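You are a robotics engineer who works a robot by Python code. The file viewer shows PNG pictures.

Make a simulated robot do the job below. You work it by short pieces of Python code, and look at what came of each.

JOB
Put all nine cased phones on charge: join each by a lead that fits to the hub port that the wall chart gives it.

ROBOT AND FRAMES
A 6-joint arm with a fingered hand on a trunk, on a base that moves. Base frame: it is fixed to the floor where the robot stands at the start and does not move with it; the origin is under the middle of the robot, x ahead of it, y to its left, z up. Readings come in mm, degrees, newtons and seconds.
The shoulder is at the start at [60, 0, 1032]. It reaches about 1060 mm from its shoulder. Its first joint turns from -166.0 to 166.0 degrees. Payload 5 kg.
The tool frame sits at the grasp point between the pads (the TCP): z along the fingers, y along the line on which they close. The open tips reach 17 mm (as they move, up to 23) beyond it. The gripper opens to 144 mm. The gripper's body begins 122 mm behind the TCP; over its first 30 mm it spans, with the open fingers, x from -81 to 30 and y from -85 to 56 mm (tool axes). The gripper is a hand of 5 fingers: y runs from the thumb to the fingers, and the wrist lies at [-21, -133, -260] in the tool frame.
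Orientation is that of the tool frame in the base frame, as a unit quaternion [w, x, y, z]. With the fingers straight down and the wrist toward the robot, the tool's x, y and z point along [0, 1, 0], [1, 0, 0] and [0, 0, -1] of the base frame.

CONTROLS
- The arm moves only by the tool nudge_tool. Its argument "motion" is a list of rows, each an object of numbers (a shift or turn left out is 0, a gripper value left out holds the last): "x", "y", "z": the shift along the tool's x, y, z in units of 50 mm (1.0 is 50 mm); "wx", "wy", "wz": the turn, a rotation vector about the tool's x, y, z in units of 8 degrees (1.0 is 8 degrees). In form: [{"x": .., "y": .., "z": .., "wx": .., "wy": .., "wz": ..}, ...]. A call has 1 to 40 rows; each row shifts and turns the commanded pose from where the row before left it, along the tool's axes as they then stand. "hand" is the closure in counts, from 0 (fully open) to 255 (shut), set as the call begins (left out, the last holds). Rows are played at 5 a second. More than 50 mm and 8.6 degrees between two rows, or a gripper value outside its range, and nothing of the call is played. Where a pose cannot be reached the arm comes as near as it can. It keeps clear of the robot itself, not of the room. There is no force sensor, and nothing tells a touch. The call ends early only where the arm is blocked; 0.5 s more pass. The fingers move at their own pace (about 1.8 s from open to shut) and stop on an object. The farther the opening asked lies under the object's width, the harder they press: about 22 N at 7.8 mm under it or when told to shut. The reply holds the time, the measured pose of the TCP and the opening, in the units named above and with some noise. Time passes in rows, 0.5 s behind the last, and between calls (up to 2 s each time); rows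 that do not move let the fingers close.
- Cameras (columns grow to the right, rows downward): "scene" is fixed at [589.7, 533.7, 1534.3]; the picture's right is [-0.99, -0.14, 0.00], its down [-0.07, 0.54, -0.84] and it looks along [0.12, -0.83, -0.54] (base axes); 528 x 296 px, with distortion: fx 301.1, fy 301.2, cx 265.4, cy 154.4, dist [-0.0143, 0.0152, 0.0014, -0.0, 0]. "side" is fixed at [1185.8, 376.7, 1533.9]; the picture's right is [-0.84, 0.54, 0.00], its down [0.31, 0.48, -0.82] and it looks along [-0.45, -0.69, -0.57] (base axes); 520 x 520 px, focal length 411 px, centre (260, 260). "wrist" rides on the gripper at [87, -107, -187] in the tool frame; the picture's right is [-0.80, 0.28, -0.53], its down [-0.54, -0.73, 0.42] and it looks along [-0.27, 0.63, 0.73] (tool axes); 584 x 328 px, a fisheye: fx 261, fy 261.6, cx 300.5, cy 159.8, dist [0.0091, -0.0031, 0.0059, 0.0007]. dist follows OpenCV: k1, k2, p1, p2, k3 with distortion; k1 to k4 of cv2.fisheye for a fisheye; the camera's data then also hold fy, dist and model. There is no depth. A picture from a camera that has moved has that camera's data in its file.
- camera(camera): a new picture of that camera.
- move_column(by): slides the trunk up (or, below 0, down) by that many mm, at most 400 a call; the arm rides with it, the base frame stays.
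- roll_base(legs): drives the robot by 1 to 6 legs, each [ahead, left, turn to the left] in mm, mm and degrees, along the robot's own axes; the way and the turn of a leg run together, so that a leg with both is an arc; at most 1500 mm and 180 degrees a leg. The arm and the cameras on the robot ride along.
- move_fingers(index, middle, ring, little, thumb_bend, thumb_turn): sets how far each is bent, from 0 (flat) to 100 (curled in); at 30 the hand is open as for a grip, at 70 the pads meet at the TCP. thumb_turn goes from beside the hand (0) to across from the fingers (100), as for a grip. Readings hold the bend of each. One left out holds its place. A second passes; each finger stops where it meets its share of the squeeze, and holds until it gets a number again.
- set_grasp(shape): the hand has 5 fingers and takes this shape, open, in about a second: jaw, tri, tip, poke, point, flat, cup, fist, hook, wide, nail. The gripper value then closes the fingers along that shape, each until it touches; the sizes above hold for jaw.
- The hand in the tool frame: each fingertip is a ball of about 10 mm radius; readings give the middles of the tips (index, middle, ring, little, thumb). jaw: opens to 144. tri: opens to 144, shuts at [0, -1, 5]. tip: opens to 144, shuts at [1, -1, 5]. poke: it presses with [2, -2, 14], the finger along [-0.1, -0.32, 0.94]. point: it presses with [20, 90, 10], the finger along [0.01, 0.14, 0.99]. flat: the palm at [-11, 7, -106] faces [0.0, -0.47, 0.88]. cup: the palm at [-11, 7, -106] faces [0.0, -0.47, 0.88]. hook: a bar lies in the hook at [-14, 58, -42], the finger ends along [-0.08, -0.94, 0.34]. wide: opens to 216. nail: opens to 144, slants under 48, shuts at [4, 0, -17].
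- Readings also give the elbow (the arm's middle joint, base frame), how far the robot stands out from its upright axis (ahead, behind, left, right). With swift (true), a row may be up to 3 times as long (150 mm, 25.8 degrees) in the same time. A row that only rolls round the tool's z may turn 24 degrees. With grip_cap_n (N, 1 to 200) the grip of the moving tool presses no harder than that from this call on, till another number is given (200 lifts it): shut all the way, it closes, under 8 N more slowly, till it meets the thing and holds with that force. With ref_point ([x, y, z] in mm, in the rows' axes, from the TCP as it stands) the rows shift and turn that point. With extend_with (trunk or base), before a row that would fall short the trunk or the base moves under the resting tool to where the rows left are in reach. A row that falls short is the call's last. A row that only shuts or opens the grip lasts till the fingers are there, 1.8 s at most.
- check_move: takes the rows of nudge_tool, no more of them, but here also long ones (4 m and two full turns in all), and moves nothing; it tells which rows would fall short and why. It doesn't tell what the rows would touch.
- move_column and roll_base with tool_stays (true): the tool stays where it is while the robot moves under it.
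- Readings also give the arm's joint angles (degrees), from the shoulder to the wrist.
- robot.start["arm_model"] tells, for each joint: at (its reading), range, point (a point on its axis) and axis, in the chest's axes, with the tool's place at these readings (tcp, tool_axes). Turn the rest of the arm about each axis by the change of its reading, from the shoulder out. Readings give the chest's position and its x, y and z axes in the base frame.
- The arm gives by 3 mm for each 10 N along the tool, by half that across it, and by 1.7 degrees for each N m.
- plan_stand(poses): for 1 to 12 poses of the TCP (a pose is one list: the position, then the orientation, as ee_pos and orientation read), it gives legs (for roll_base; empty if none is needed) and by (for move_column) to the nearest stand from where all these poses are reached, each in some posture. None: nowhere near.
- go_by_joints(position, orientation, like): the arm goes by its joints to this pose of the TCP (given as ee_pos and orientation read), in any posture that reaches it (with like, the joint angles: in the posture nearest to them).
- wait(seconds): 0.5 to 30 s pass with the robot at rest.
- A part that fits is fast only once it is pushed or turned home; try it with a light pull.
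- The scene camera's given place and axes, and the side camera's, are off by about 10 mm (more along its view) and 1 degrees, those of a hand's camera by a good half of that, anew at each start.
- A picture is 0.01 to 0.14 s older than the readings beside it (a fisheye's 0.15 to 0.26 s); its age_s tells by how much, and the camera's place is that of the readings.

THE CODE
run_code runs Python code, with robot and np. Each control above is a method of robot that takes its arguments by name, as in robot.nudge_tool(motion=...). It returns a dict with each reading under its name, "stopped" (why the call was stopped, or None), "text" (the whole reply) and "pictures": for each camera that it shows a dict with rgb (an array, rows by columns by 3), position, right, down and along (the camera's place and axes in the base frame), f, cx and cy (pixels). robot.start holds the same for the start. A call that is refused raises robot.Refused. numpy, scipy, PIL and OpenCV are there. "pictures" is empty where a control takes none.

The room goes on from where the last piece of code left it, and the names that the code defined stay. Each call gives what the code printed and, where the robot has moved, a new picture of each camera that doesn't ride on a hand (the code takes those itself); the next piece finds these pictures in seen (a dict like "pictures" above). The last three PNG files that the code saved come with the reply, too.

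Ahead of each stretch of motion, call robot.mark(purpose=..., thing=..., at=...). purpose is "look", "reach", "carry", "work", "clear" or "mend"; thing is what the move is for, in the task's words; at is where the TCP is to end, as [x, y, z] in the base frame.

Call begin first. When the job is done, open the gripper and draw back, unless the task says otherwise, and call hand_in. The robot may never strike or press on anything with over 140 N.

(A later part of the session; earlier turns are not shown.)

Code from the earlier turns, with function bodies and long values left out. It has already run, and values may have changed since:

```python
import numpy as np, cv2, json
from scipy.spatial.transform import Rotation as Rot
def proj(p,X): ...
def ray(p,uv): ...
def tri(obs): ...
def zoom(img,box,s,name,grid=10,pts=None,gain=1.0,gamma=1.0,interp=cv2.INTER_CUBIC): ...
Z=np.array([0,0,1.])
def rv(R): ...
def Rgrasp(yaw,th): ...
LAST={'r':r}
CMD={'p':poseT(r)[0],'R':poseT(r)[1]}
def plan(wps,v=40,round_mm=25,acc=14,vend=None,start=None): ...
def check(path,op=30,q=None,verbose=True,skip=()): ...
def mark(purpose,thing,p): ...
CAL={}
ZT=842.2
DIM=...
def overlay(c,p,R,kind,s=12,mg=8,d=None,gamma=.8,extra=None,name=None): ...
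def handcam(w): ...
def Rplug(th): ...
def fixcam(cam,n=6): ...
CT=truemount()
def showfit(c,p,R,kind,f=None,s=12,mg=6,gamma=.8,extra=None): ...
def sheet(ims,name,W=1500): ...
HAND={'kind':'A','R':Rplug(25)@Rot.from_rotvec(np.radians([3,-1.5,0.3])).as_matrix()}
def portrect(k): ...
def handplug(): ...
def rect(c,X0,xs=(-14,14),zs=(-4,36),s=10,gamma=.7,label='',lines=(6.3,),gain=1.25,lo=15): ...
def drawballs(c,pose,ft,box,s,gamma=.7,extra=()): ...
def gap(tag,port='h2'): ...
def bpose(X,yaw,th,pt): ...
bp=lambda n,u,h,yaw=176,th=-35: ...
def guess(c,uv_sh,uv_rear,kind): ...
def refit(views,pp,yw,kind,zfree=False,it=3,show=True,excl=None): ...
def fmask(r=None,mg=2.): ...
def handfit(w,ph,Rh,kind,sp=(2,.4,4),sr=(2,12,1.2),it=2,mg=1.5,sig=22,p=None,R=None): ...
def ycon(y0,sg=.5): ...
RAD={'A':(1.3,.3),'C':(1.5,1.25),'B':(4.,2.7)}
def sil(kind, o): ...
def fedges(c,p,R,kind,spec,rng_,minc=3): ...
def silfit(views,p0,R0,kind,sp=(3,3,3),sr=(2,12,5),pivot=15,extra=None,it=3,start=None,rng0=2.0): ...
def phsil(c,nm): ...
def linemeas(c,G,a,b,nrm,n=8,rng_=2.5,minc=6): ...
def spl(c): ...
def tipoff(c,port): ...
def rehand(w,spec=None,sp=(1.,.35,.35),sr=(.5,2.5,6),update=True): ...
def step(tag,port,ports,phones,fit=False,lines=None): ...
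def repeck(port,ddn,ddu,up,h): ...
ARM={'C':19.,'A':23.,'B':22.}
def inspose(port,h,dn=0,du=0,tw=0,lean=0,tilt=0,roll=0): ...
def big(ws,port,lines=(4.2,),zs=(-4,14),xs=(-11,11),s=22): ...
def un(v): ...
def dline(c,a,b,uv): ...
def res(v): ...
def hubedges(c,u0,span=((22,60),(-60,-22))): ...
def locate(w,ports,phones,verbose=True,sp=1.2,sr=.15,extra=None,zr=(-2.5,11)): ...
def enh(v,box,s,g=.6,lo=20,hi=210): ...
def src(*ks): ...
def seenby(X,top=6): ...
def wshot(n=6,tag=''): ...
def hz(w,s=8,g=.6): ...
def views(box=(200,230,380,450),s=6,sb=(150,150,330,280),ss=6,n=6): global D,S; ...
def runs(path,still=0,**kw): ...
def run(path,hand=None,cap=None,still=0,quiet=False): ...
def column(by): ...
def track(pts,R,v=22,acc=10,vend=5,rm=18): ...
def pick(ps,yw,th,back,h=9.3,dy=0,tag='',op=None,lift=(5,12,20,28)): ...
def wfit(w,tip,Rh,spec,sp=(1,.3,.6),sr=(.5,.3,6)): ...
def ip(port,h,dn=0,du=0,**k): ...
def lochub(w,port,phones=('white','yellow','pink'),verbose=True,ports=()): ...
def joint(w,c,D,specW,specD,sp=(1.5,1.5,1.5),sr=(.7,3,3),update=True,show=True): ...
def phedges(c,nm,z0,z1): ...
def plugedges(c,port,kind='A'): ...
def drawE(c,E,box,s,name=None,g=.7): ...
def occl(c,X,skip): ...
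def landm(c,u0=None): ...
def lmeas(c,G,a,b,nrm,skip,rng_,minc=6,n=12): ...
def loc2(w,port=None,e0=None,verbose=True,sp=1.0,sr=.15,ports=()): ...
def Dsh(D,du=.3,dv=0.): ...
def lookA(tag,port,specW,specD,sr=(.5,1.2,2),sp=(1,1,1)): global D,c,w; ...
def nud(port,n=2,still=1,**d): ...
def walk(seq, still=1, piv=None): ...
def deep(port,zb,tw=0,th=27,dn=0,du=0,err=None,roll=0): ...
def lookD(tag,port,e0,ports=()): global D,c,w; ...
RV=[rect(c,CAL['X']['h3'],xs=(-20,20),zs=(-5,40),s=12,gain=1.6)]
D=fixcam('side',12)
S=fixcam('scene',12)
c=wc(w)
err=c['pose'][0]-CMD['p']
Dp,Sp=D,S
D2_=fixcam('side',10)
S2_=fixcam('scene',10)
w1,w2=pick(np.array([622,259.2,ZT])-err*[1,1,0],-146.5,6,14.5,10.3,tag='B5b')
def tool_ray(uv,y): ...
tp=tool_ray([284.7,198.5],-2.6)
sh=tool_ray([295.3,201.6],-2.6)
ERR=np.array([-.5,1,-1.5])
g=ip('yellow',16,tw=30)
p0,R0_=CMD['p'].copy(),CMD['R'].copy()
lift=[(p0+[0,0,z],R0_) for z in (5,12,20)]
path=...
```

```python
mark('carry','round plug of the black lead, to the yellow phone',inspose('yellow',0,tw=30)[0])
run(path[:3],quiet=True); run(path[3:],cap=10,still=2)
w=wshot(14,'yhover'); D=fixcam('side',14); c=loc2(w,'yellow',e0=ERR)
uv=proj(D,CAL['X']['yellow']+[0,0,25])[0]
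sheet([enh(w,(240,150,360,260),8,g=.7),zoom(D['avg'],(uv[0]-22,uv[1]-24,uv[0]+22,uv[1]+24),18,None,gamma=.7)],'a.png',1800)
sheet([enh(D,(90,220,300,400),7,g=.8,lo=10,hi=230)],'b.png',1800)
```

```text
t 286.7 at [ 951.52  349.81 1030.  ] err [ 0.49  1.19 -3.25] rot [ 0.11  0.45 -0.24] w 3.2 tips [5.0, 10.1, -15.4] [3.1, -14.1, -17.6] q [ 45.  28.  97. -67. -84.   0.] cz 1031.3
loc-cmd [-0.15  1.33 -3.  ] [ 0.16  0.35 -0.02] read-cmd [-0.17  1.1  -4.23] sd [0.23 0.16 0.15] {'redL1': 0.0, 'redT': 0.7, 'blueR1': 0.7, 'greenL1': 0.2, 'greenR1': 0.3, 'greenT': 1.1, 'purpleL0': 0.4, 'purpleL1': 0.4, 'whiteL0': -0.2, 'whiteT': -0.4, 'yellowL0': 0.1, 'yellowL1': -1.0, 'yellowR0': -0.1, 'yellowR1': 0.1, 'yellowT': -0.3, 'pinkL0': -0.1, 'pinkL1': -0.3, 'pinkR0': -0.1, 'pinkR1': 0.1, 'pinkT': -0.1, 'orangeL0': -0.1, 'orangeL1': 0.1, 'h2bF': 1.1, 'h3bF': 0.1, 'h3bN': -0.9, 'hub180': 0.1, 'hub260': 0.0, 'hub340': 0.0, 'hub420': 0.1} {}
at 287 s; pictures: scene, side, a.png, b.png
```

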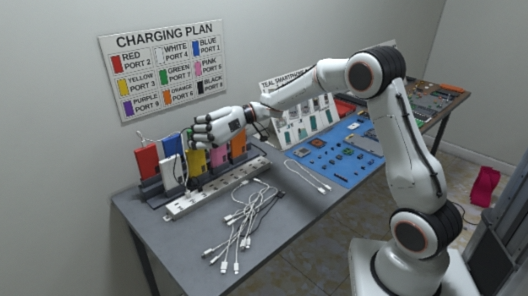

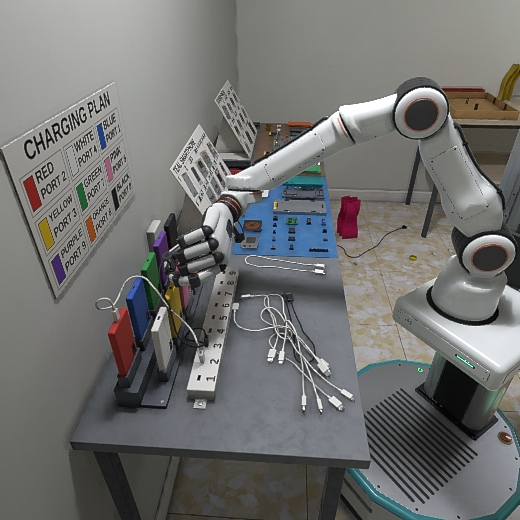

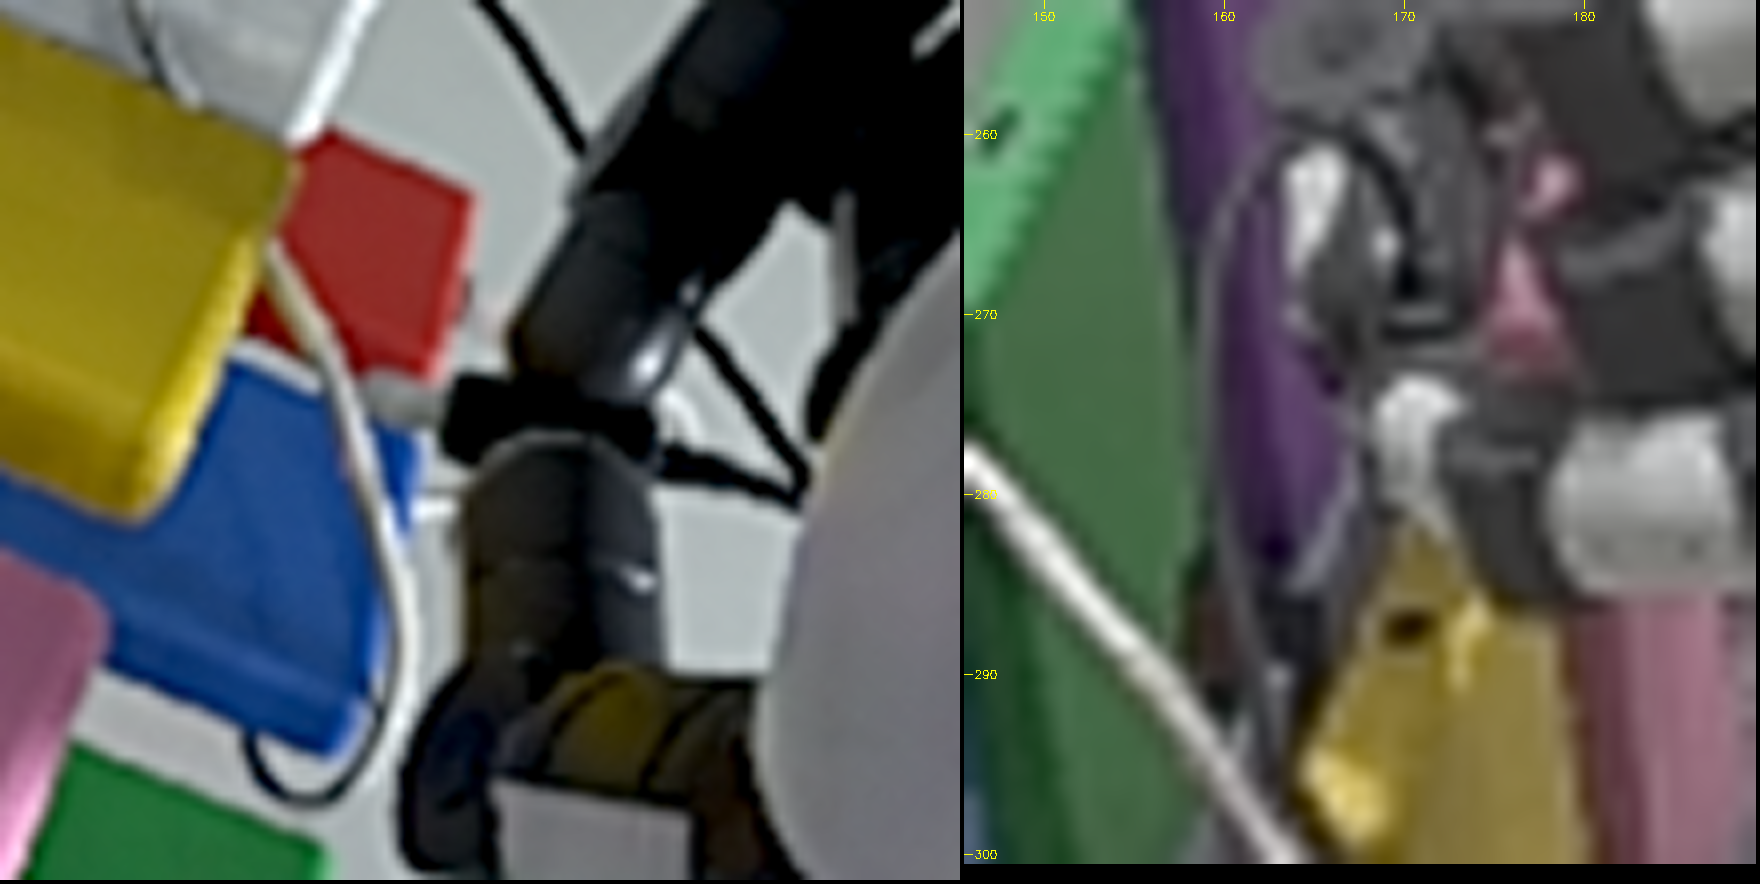

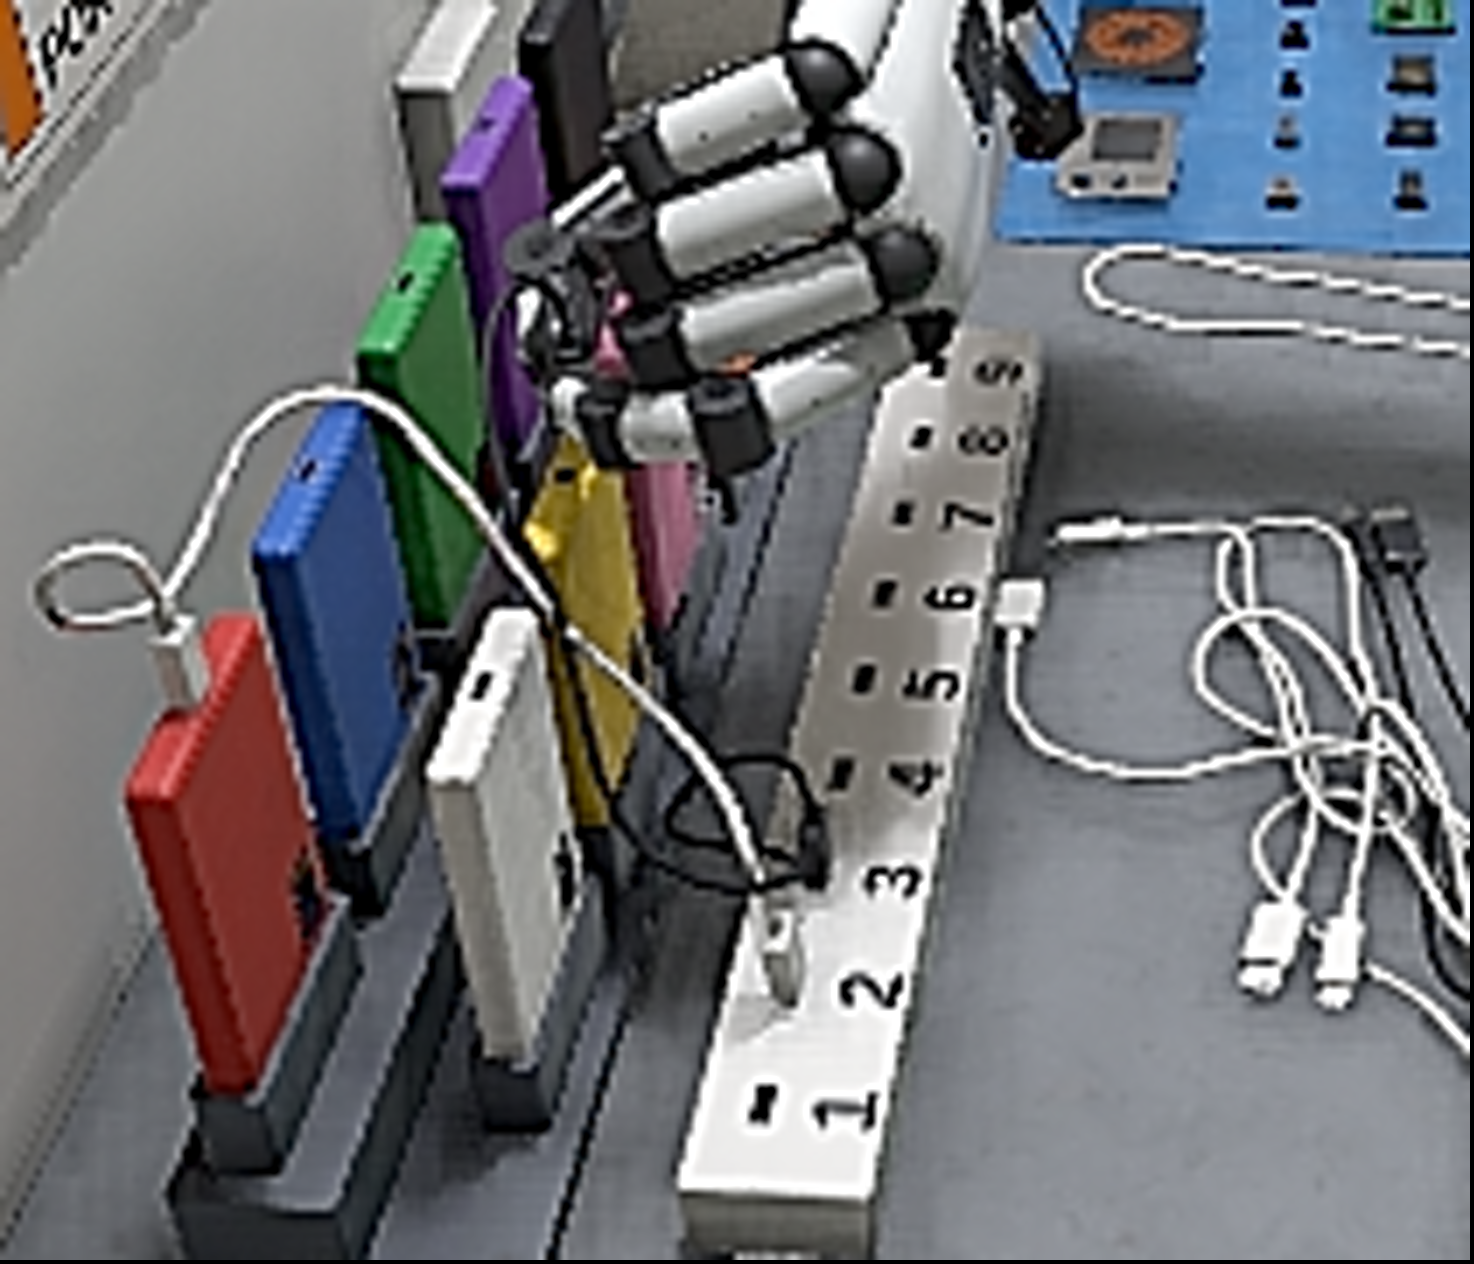

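```python
DIM['B'].update(W=7.6,H=7.5,l=9.5,w=4.6,h=4.6); RAD['B']=(1.2,2.3)
def ycons(k,sg=.4,off=0.):
    ft=np.array(LAST['r']['fingertips']); ym=(ft[0,1]+ft[4,1])/2+off
    return lambda p,R:np.array([((p-R[:,0]*14.5)[1]-ym)/sg])
SB=[('mF',.15,.85,0),('mN',.15,.85,0),('mE',0,1,0),('bF',.72,.95,-1),('bF',.04,.12,-1),('bN',.88,.96,-1),('bR',0,.6,-1)]
hc=handcam(w); HAND['R']=Rplug(17)@Rot.from_rotvec(np.radians([0,0,5])).as_matrix(); HAND['tip']=tool_ray([284.3,198.8],-3.5); ph,Rh=handplug()
p_,R_,info,F=silfit([(hc,SB,.25)],ph,Rh,'B',sp=(2,2,2),sr=(1,2,6),pivot=14.5,rng0=2.2,extra=ycons('B')); print(info)
HAND['R']=R_; HAND['tip']=p_+R_[:,0]*9.5; print(HAND['tip'],np.degrees(rv(Rplug(20).T@R_))); tipoff(c,'yellow')
P_,Rr=c['pose']
sheet([showfit(hc,p_,R_,'B',F[0],s=16,mg=6),overlay(D,P_+Rr@p_,Rr@R_,'B',s=24,mg=9,extra=[portrect('yellow')])],'a.png',1700)
```

```text
{'v': array([1.15, 0.06, 5.01, 0.03, 0.43, 5.33, 0.24]), 'sd': array([0.18, 0.34, 0.63, 0.99, 1.93, 1.19, 0.06]), 'res': [{'mF': (7, 0.06), 'mN': (6, 0.14), 'mE': (2, -0.46), 'bF': (8, 0.05), 'bN': (2, 0.04), 'bR': (3, -0.24)}]}
[25.97 -5.87 -9.23] [-0.26 -2.56 10.33]
tip-socket [-0.86 -3.97 13.33] lat -1.27 along -3.86 plug rot [-9.2 -4.7 29.7]
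at 287 s; pictures: a.png
```

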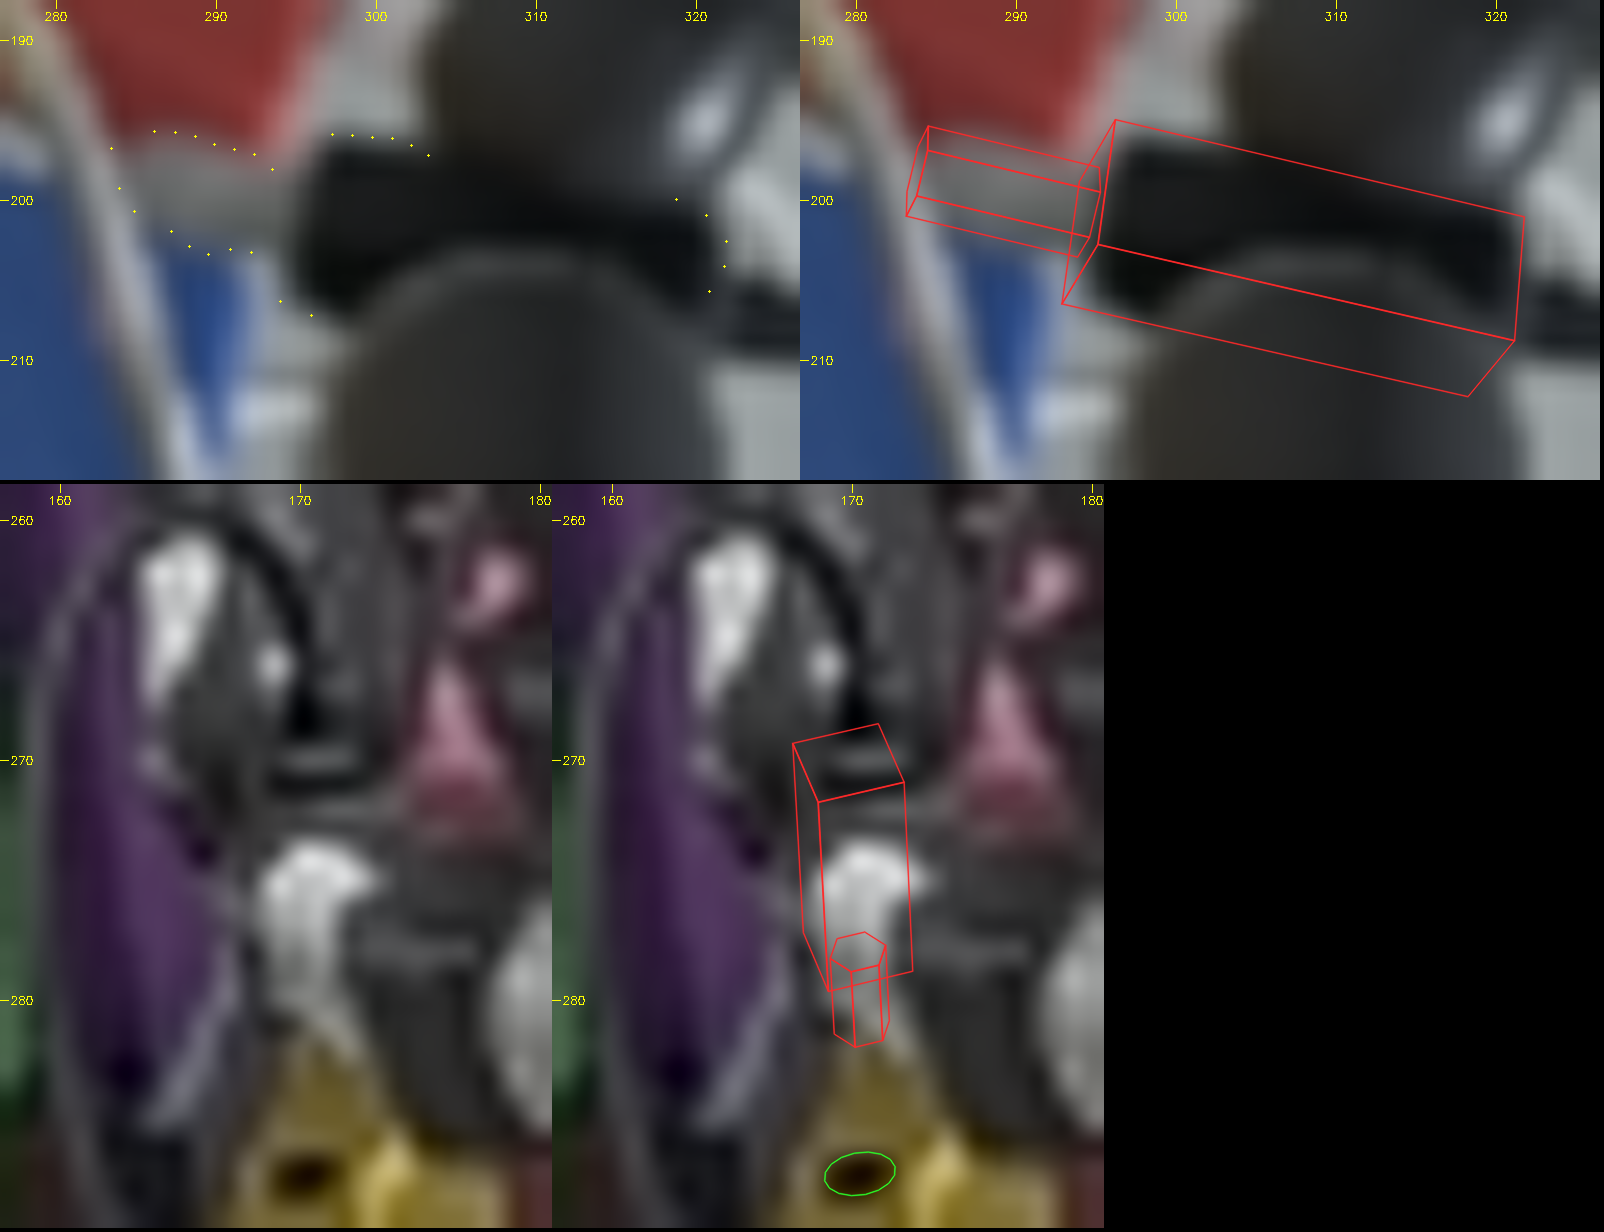

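```python
def fitB(w,c,spec,pts=(),sy=.4,sa=3.,sp=(2,2,2),sr=(1,4,6),yoff=0.,back=14.5,show=True):
    k=HAND['kind']; hc=handcam(w); ph,Rh=handplug(); ft=np.array(w['r']['fingertips']); ym=(ft[0,1]+ft[4,1])/2+yoff; d=ft[0]-ft[4]; d/=np.linalg.norm(d); P_,Rr=c['pose']
    def extra(p,R):
        r=[((p-R[:,0]*back)[1]-ym)/sy,np.degrees(R[:,0]@d)/sa]
        for cam,x,uv,sg in pts: r+=list((proj(cam,P_+Rr@(p+R[:,0]*x))[0]-uv)/sg)
        return np.array(r)
    p_,R_,info,F=silfit([(hc,spec,.25)],ph,Rh,k,sp=sp,sr=sr,pivot=back,rng0=1.8,extra=extra)
    HAND['R']=R_; HAND['tip']=p_+R_[:,0]*DIM[k]['l']; print('fit',info['v'],'sd',info['sd'][:6],info['res'],'extra',extra(p_,R_).round(1),'tip',HAND['tip'].round(2),'rot',np.degrees(rv(Rplug(20).T@R_)).round(1))
    return showfit(hc,p_,R_,k,F[0],s=14,mg=6)
SB=[('mF',.15,.85,0),('mN',.1,.6,0),('bF',.72,.95,-1),('bF',.04,.1,-1),('bN',.88,.96,-1),('bR',0,1,-1)]
im=fitB(w,c,SB,pts=[(D,-23.2,np.array([170.5,269.9]),np.array([.3,.6]))]); tipoff(c,'yellow')
ph,Rh=handplug(); sheet([im,overlay(D,P_+Rr@ph,Rr@Rh,'B',s=24,mg=9,extra=[portrect('yellow')])],'a.png',1700)
```

```text
fit [ 0.49  0.36  0.72 -0.09  5.25 -2.57  0.3 ] sd [0.23 0.29 0.5  0.99 2.51 1.47] [{'mF': (7, 0.05), 'mN': (5, 0.15), 'bF': (8, -0.03), 'bN': (1, 0.14), 'bR': (5, -0.09)}] extra [-0.  -0.5 -0.1 -0. ] tip [26.   -5.23 -7.68] rot [-0.8  2.7  7.7]
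tip-socket [ 0.11 -2.68 12.91] lat -1.45 along -2.25 plug rot [-5.4 -9.2 30.3]
at 287 s; pictures: a.png
```

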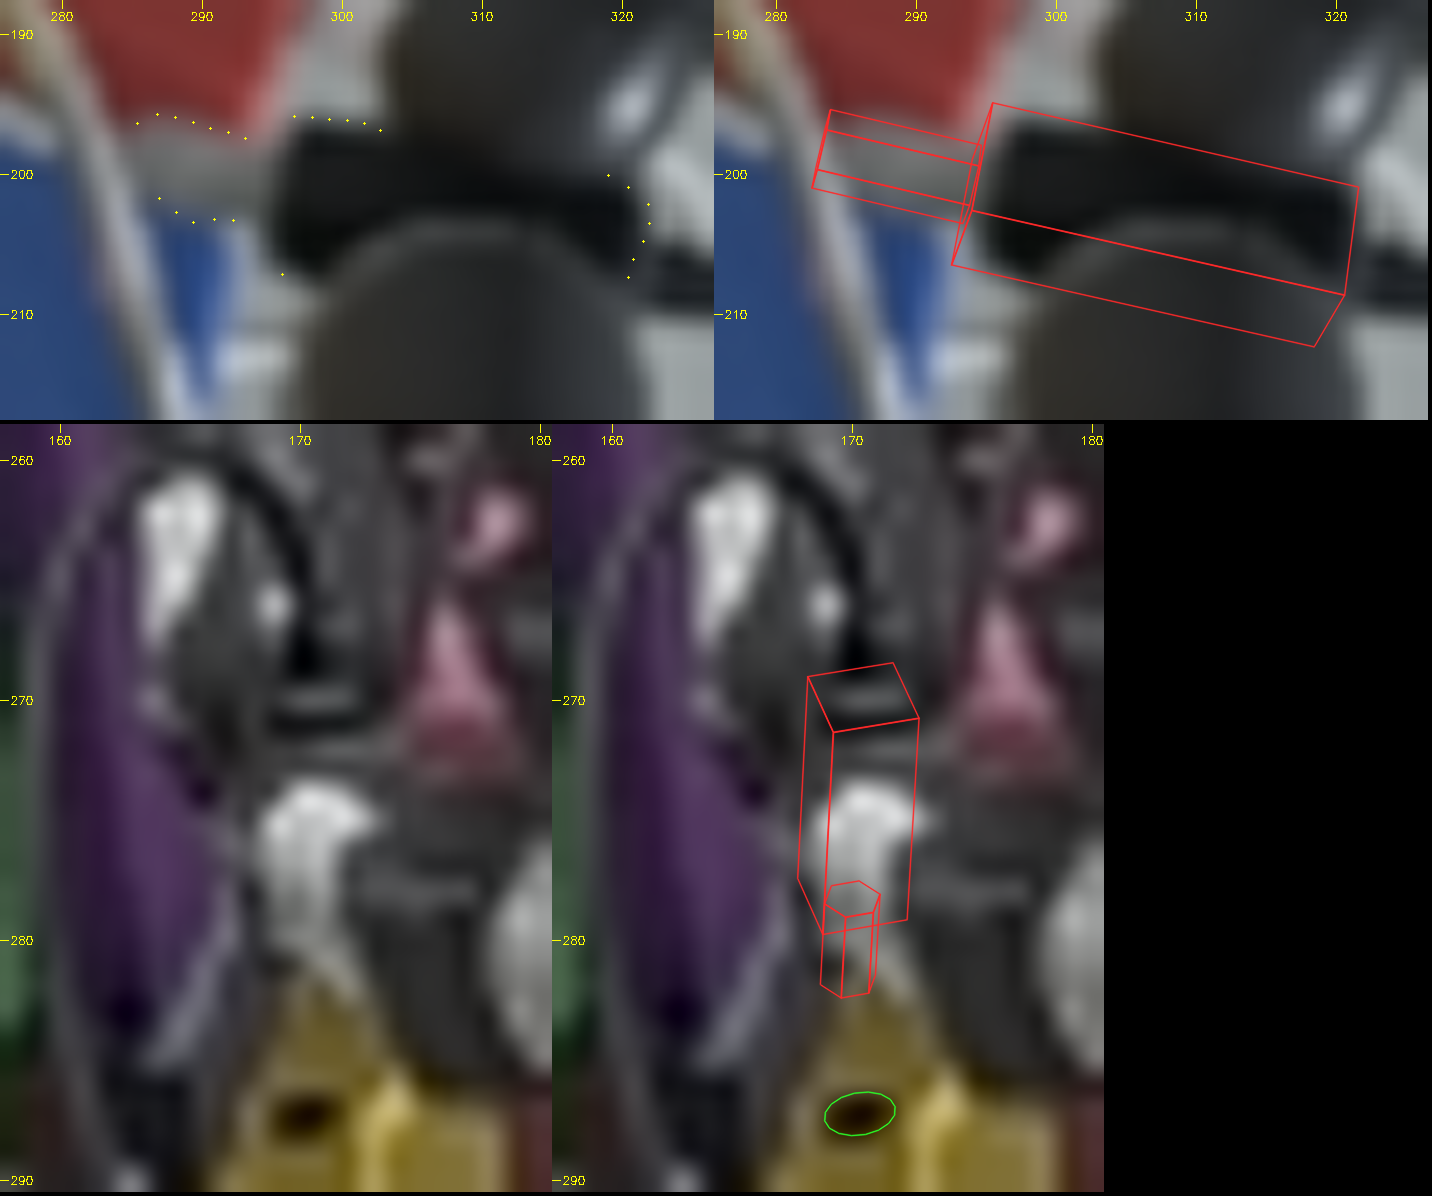

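```python
ERR=c['err'].copy(); g=ip('yellow',2.5,tw=38)
path=plan([g],v=16,acc=10,vend=5); check(path,8); print('cam',g[0]+g[1]@[92,-116,-191]); run(path,still=1)
def lookP(tag,port,spec,pts=(),fit=True,side=True,**k):
    global w,D,c
    w=wshot(14,tag); c=loc2(w,port,e0=ERR,verbose=False); print(tag,'err',c['err'].round(2),'sd',c['sd'].round(2),LAST['r']['gripper_width'],LAST['r']['fingertips'][0],LAST['r']['fingertips'][4])
    ims=[fitB(w,c,spec,**k)] if fit else []
    o=tipoff(c,port); P_,Rr=c['pose']; ph,Rh=handplug(); kd=HAND['kind']
    if side: D=fixcam('side',14); ims.append(overlay(D,P_+Rr@ph,Rr@Rh,kd,s=20,mg=6,extra=[portrect(port)]))
    RV.append(rect(c,CAL['X'][port],zs=(-5,36),s=12,gain=1.4,label=tag,lines={'C':(4.2,),'A':(6.3,),'B':(2.4,)}[kd])); sheet(ims+RV[-2:],'a.png',1750); return o
RV=[]; lookP('y1','yellow',SB,sp=(1,1,1),sr=(.5,1.5,3))
```

```text
rows 6 ikerr 0.0 qend [ 46.  36.  83. -70. -96.  21.] qmin [ 45.  29.  83. -70. -96.   3.] qmax [ 46.  36.  95. -68. -86.  21.] dq [0. 2. 3. 1. 2. 4.]
  clear {'front': (8.4, 14, 5), 'back': (20.7, 14, 5), 'sign': (60.0, 96, 5)}
cam [851.35 134.49 994.73]
t 288.3 at [ 953.58  352.39 1017.3 ] err [ 0.2   0.44 -3.97] rot [0.27 0.67 0.19] w 3.2 tips [5.0, 10.1, -15.4] [3.1, -14.1, -17.6] q [ 46.  37.  83. -70. -97.  21.] cz 1031.7
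y1 err [-0.4   1.6  -2.64] sd [0.24 0.21 0.19] 3.2 [5.0, 10.1, -15.4] [3.1, -14.1, -17.6]
fit [-0.21  0.17 -0.37 -0.03  0.15 -1.2   0.43] sd [0.18 0.3  0.55 0.5  1.37 0.85] [{'mF': (7, 0.16), 'mN': (5, 0.18), 'bF': (8, -0.08), 'bN': (2, 0.17), 'bR': (4, -0.02)}] extra [-0.4 -0.1] tip [25.67 -4.86 -7.35] rot [-0.8  2.8  6.5]
tip-socket [-0.26  0.85  3.13] lat 0.58 along 0.67 plug rot [ 1.5  0.6 38. ]
at 288 s; pictures: scene, side, a.png
```

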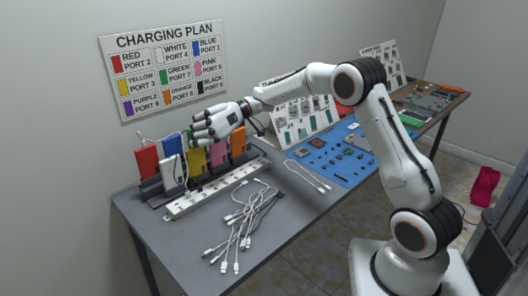

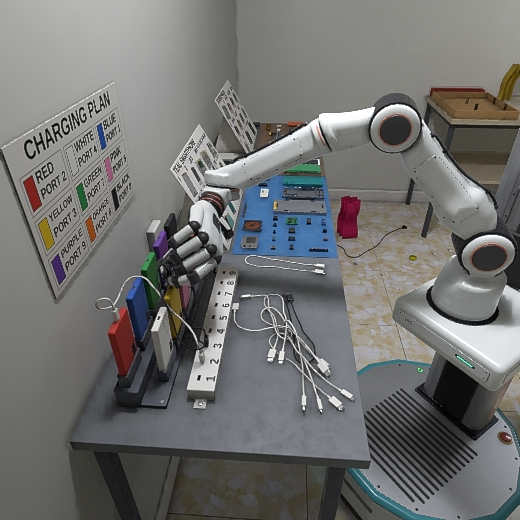

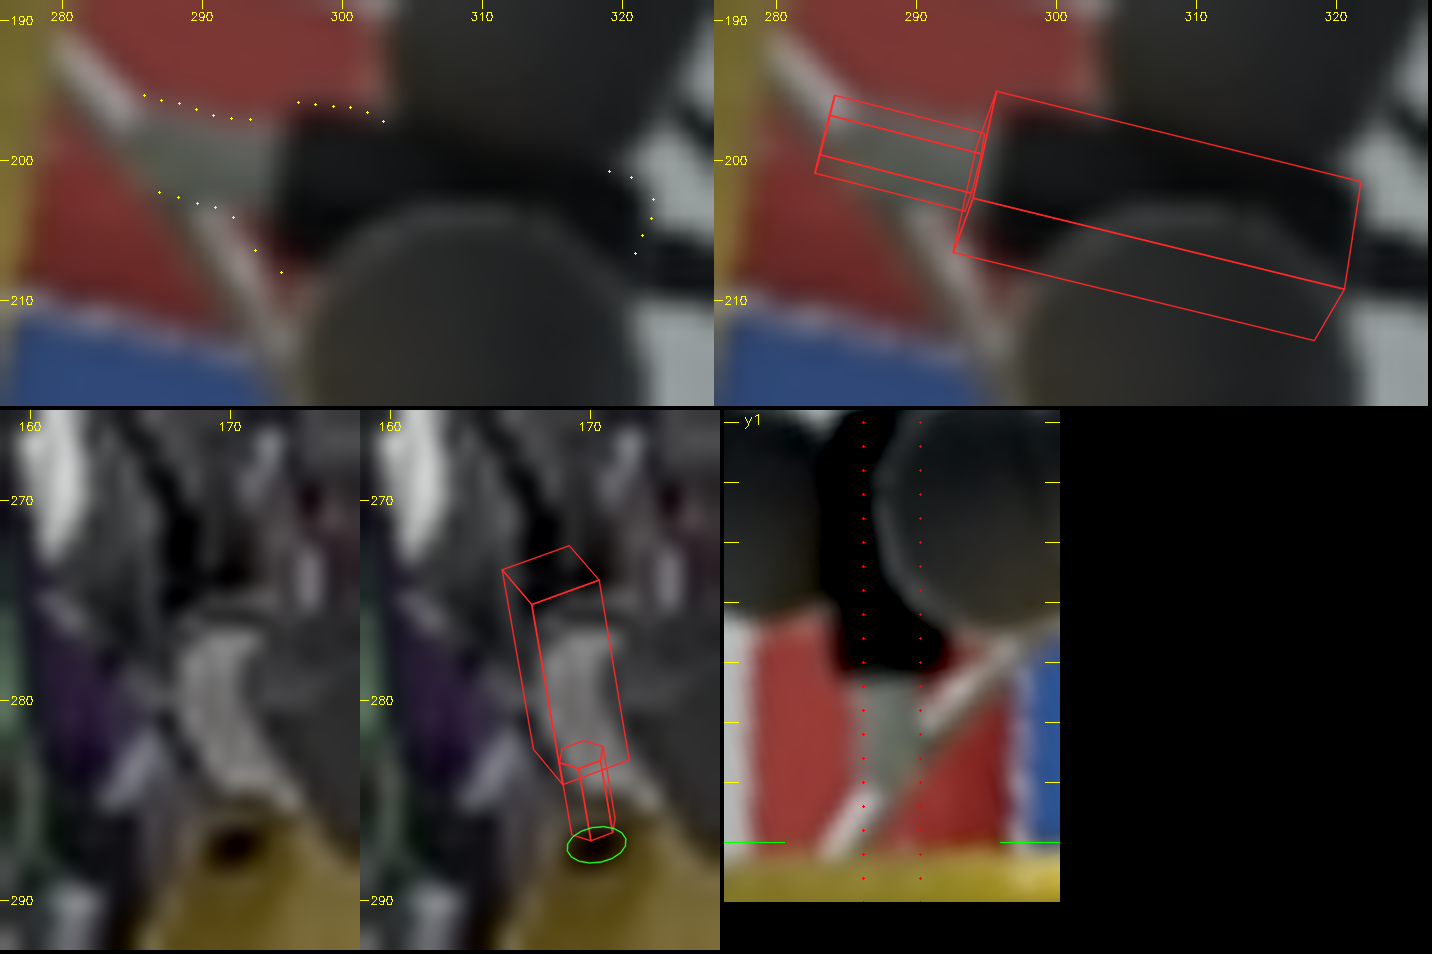

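```python
DIM['B'].update(W=8.2,H=8.1,w=5.3,h=5.3); RAD['B']=(1.3,2.65)
ERR=c['err'].copy()+[0,.3,0]
mark('work','round plug: push it into the yellow phone',inspose('yellow',-9.5,tw=38)[0])
run([ip('yellow',h,tw=38) for h in(1.8,.8,-.4,-1.6,-2.8)],still=1)
lookP('y2','yellow',SB,sp=(1,1,1),sr=(.5,1.5,3))
```

```text
t 289.6 at [ 953.68  353.09 1012.2 ] err [ 0.41  1.86 -3.12] rot [0.35 0.33 0.14] w 2.9 tips [4.6, 10.5, -15.9] [2.9, -12.7, -16.8] q [ 46.  37.  84. -71. -96.  20.] cz 1031.8
y2 err [-0.65  1.62 -1.91] sd [0.24 0.21 0.18] 2.9 [4.6, 10.5, -15.9] [2.9, -12.7, -16.8]
fit [-0.81 -0.45 -1.5  -0.05 -0.39 -2.15 -0.01] sd [0.17 0.3  0.55 0.5  1.38 0.87] [{'mF': (7, 0.06), 'mN': (5, 0.0), 'bF': (8, -0.13), 'bN': (2, -0.08), 'bR': (3, 0.01)}] extra [-1.2  0.1] tip [24.54 -3.41 -6.4 ] rot [-0.9  2.4  4.4]
tip-socket [-0.01  1.63 -1.25] lat 0.65 along 1.49 plug rot [ 2.3  1.2 38.4]
at 290 s; pictures: scene, side, a.png
```

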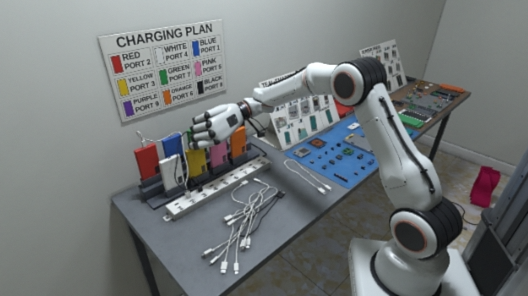

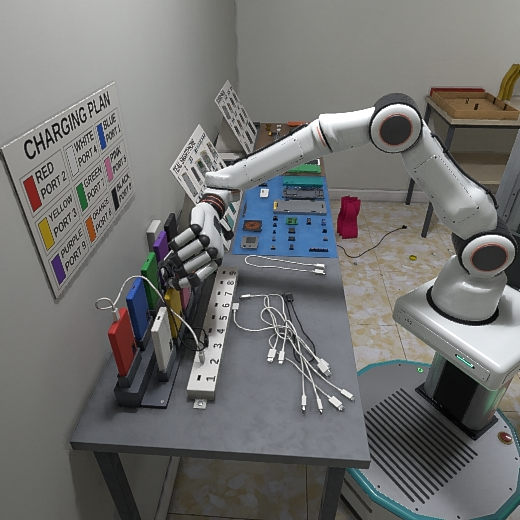

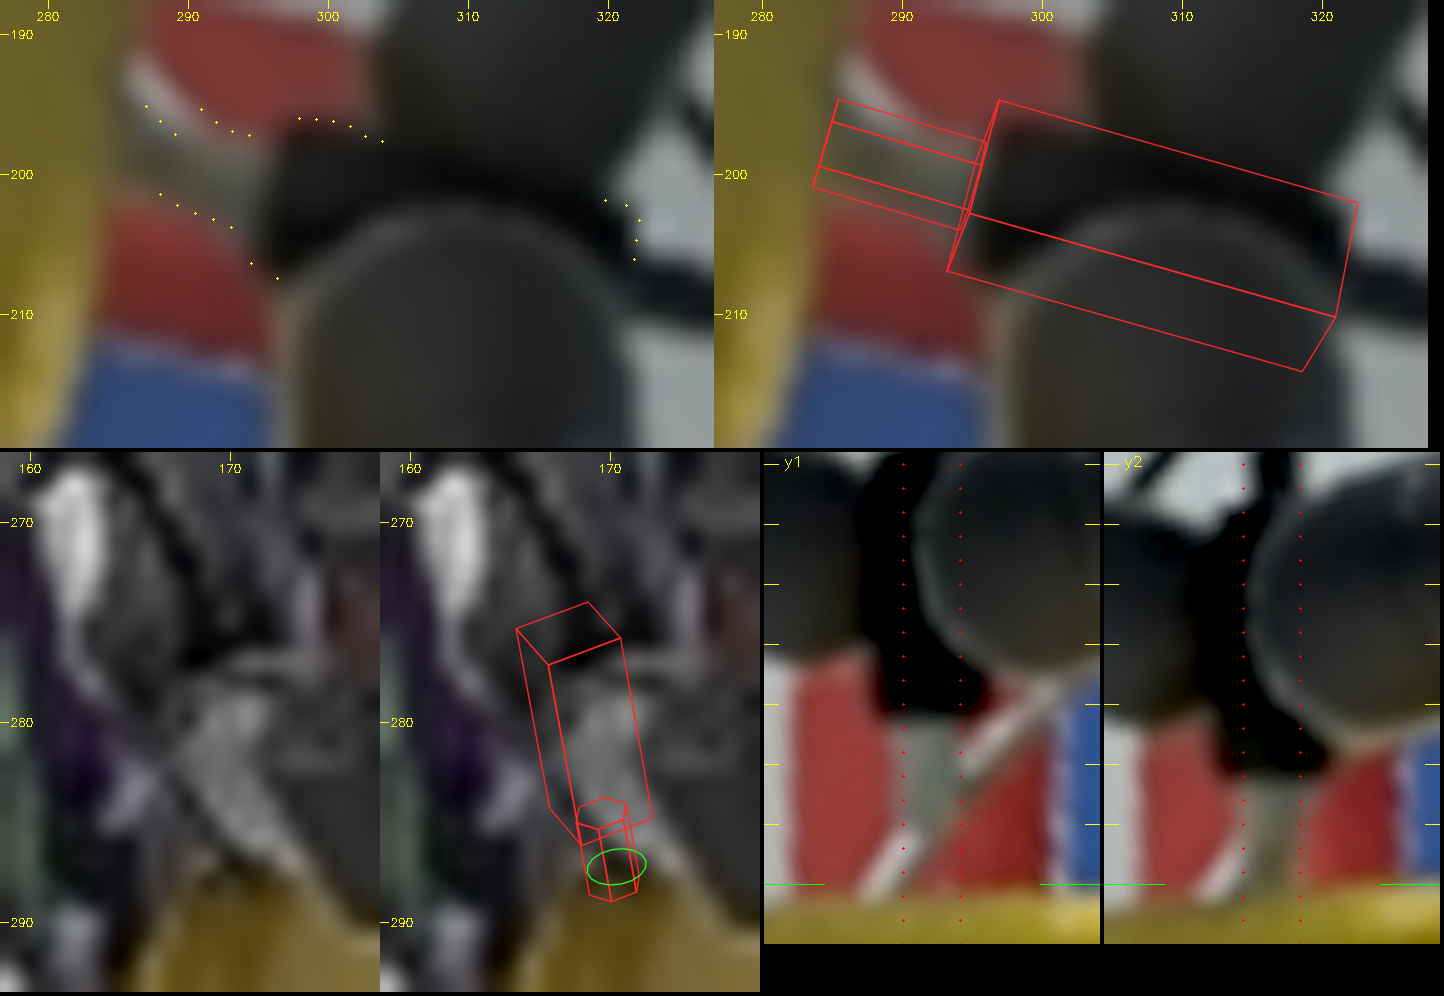

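```python
def walk(seq,still=1,piv=None,cap=None,yaw=None):
    # seq: (dz, twist, roll, dn, du) from the present pose; twist about the vertical through piv, roll about the hand's pointing direction
    p0,R0=CMD['p'].copy(),CMD['R'].copy(); X=p0+R0@(HAND['tip']-HAND['R'][:,0]*ARM[HAND['kind']]) if piv is None else piv; path=[]
    ax=np.cross(R0[:,1],Z); ax/=np.linalg.norm(ax)
    for s in seq:
        s=list(s)+[0]*(5-len(s)); Q=Rot.from_rotvec(np.radians([0,0,s[1]])).as_matrix()@Rot.from_rotvec(np.radians(s[2])*ax).as_matrix()
        path.append((X+[s[3],s[4],s[0]]+Q@(p0-X),Q@R0))
    return run(path,still=still,quiet=True,cap=cap)
ARM['B']=23.
walk([(-.5,-3,0,.3,-.4),(-1.1,-7,0,.5,-.7),(-1.7,-10,0,.5,-.8),(-2.2,-8,0,.5,-.8),(-2.6,-4,0,.5,-.8)],cap=15)
ERR=np.array([-.6,1.6,-.5]); lookP('y3','yellow',SB,sp=(1.5,1,1),sr=(.5,2,3))
```

```text
y3 err [-0.4   1.25 -1.72] sd [0.22 0.18 0.15] 0.8 [4.6, 10.5, -15.9] [3.1, -12.5, -17.8]
fit [-0.24 -0.36 -0.58 -0.07 -0.18 -0.57  0.07] sd [0.18 0.3  0.56 0.5  1.72 1.03] [{'mF': (5, 0.13), 'mN': (5, 0.17), 'bF': (8, -0.04), 'bN': (2, -0.69), 'bR': (4, -0.19)}] extra [-0.5  0.5] tip [24.18 -2.79 -6.01] rot [-1.   2.2  3.8]
tip-socket [ 0.69  1.37 -3.32] lat 0.03 along 1.53 plug rot [ 2.9  1.7 34. ]
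at 291 s; pictures: scene, side, a.png
```

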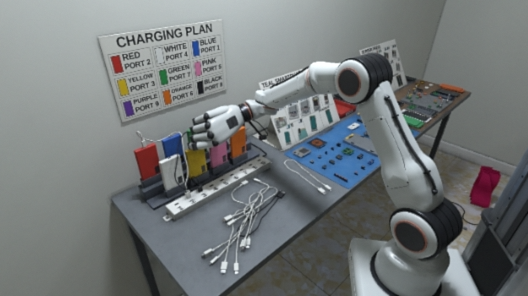

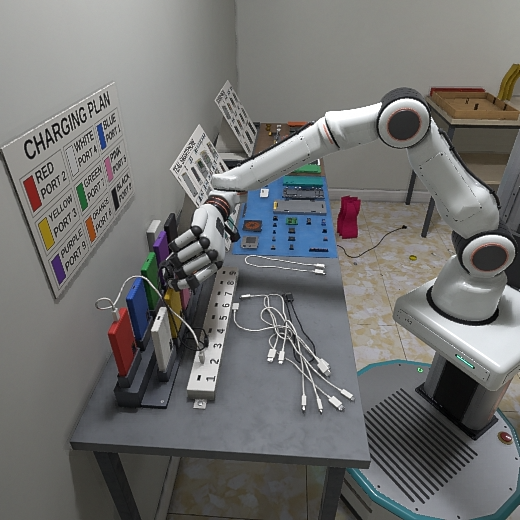

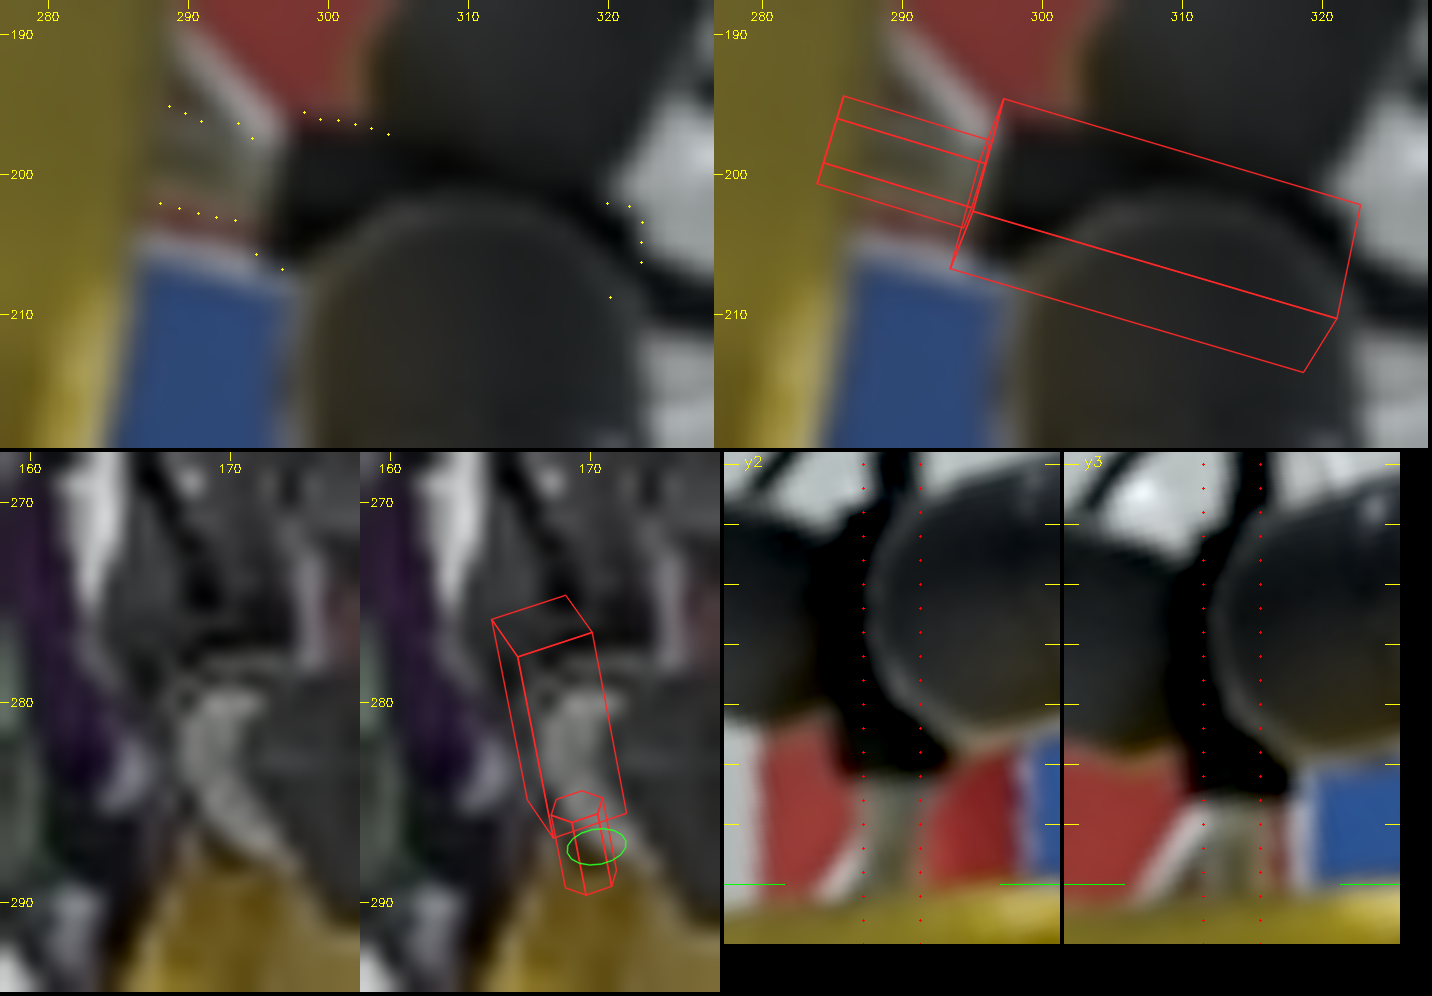

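```python
walk([(-.8,-4,.3),(-1.6,-9,.6),(-2.4,-12,1),(-3.2,-8,1.3),(-4,-3,1.5),(-4.7,1,1.5),(-5.2,-2,1.5)])
ERR=np.array([-.4,1.3,0]); lookP('y4','yellow',SB[2:],sp=(2,1,1),sr=(.5,2,3))
```

```text
y4 err [-1.45  0.92  0.39] sd [0.24 0.28 0.18] 0.9 [4.6, 10.5, -15.9] [1.8, -12.1, -17.5]
fit [-1.31 -0.17 -0.28  0.01  0.38  3.81  0.03] sd [0.19 0.3  0.56 0.5  1.76 1.11] [{'bF': (8, -0.04), 'bN': (2, 0.16), 'bR': (3, 0.04)}] extra [-0.3  0.1] tip [22.66 -4.11 -6.13] rot [-0.9  2.6  7.6]
tip-socket [ 0.69  0.38 -5.15] lat -0.42 along 0.67 plug rot [ 0.6  0.5 32.6]
at 293 s; pictures: scene, side, a.png
```

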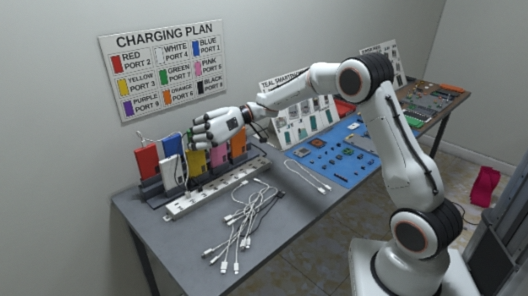

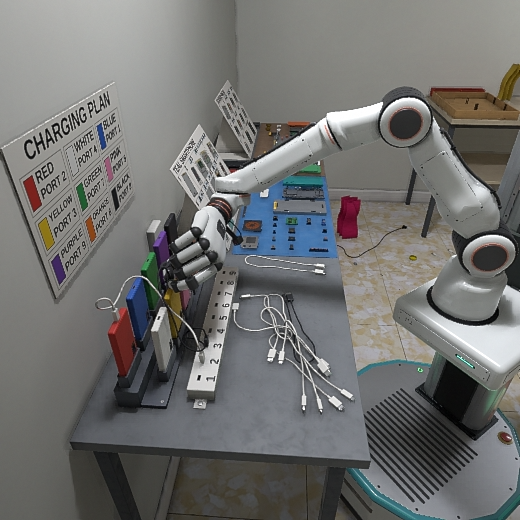

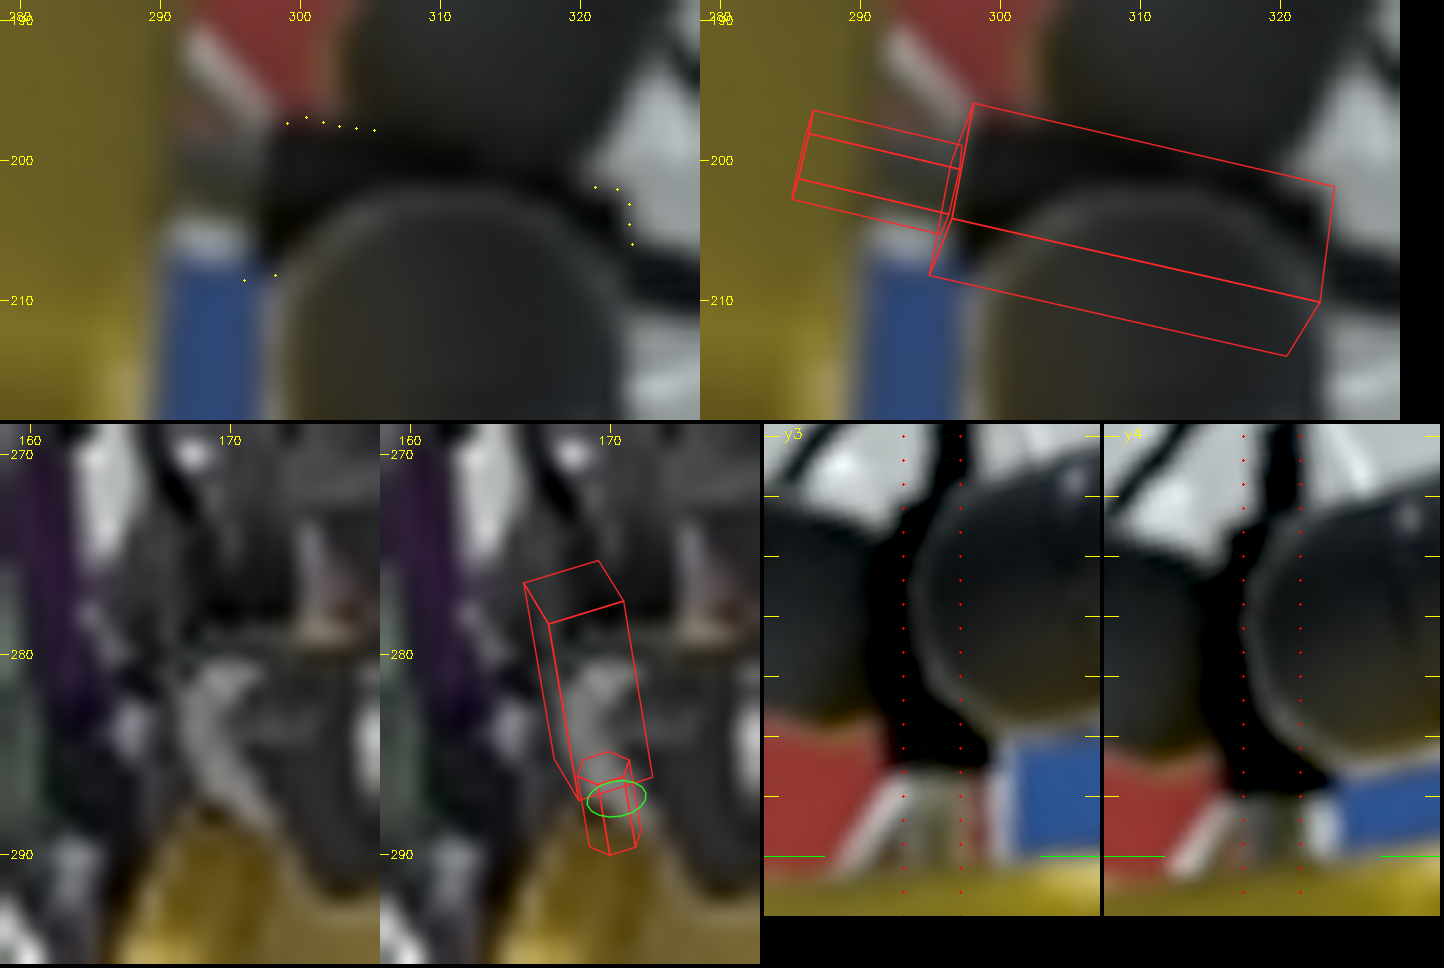

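```python
walk([(-.4,-4,.2,0,0),(-.9,-9,.4),(-1.4,-13,.6),(-1.9,-9,.8),(-2.4,-3,1),(-2.9,3,1),(-3.4,-2,1),(-3.9,-8,1),(-4.4,-13,1),(-4.8,-9,1),(-5.2,-4,1)])
ERR=np.array([-1.2,1,1]); lookP('y5','yellow',SB[2:],sp=(2,1,1),sr=(.5,2,3))
```

```text
y5 err [-1.47  1.74  1.1 ] sd [0.31 0.45 0.25] 0.9 [4.6, 10.5, -15.9] [1.0, -11.9, -18.2]
fit [-0.51 -0.2   0.1  -0.02  0.5   2.95 -0.12] sd [0.2  0.3  0.56 0.5  1.76 1.09] [{'bF': (8, -0.04), 'bN': (1, -0.28), 'bR': (3, 0.04)}] extra [0.1 0. ] tip [21.99 -5.06 -6.28] rot [-0.9  3.1 10.6]
tip-socket [ 0.99  0.85 -9.12] lat -0.34 along 1.25 plug rot [-1.1 -0.5 27.9]
at 295 s; pictures: scene, side, a.png
```

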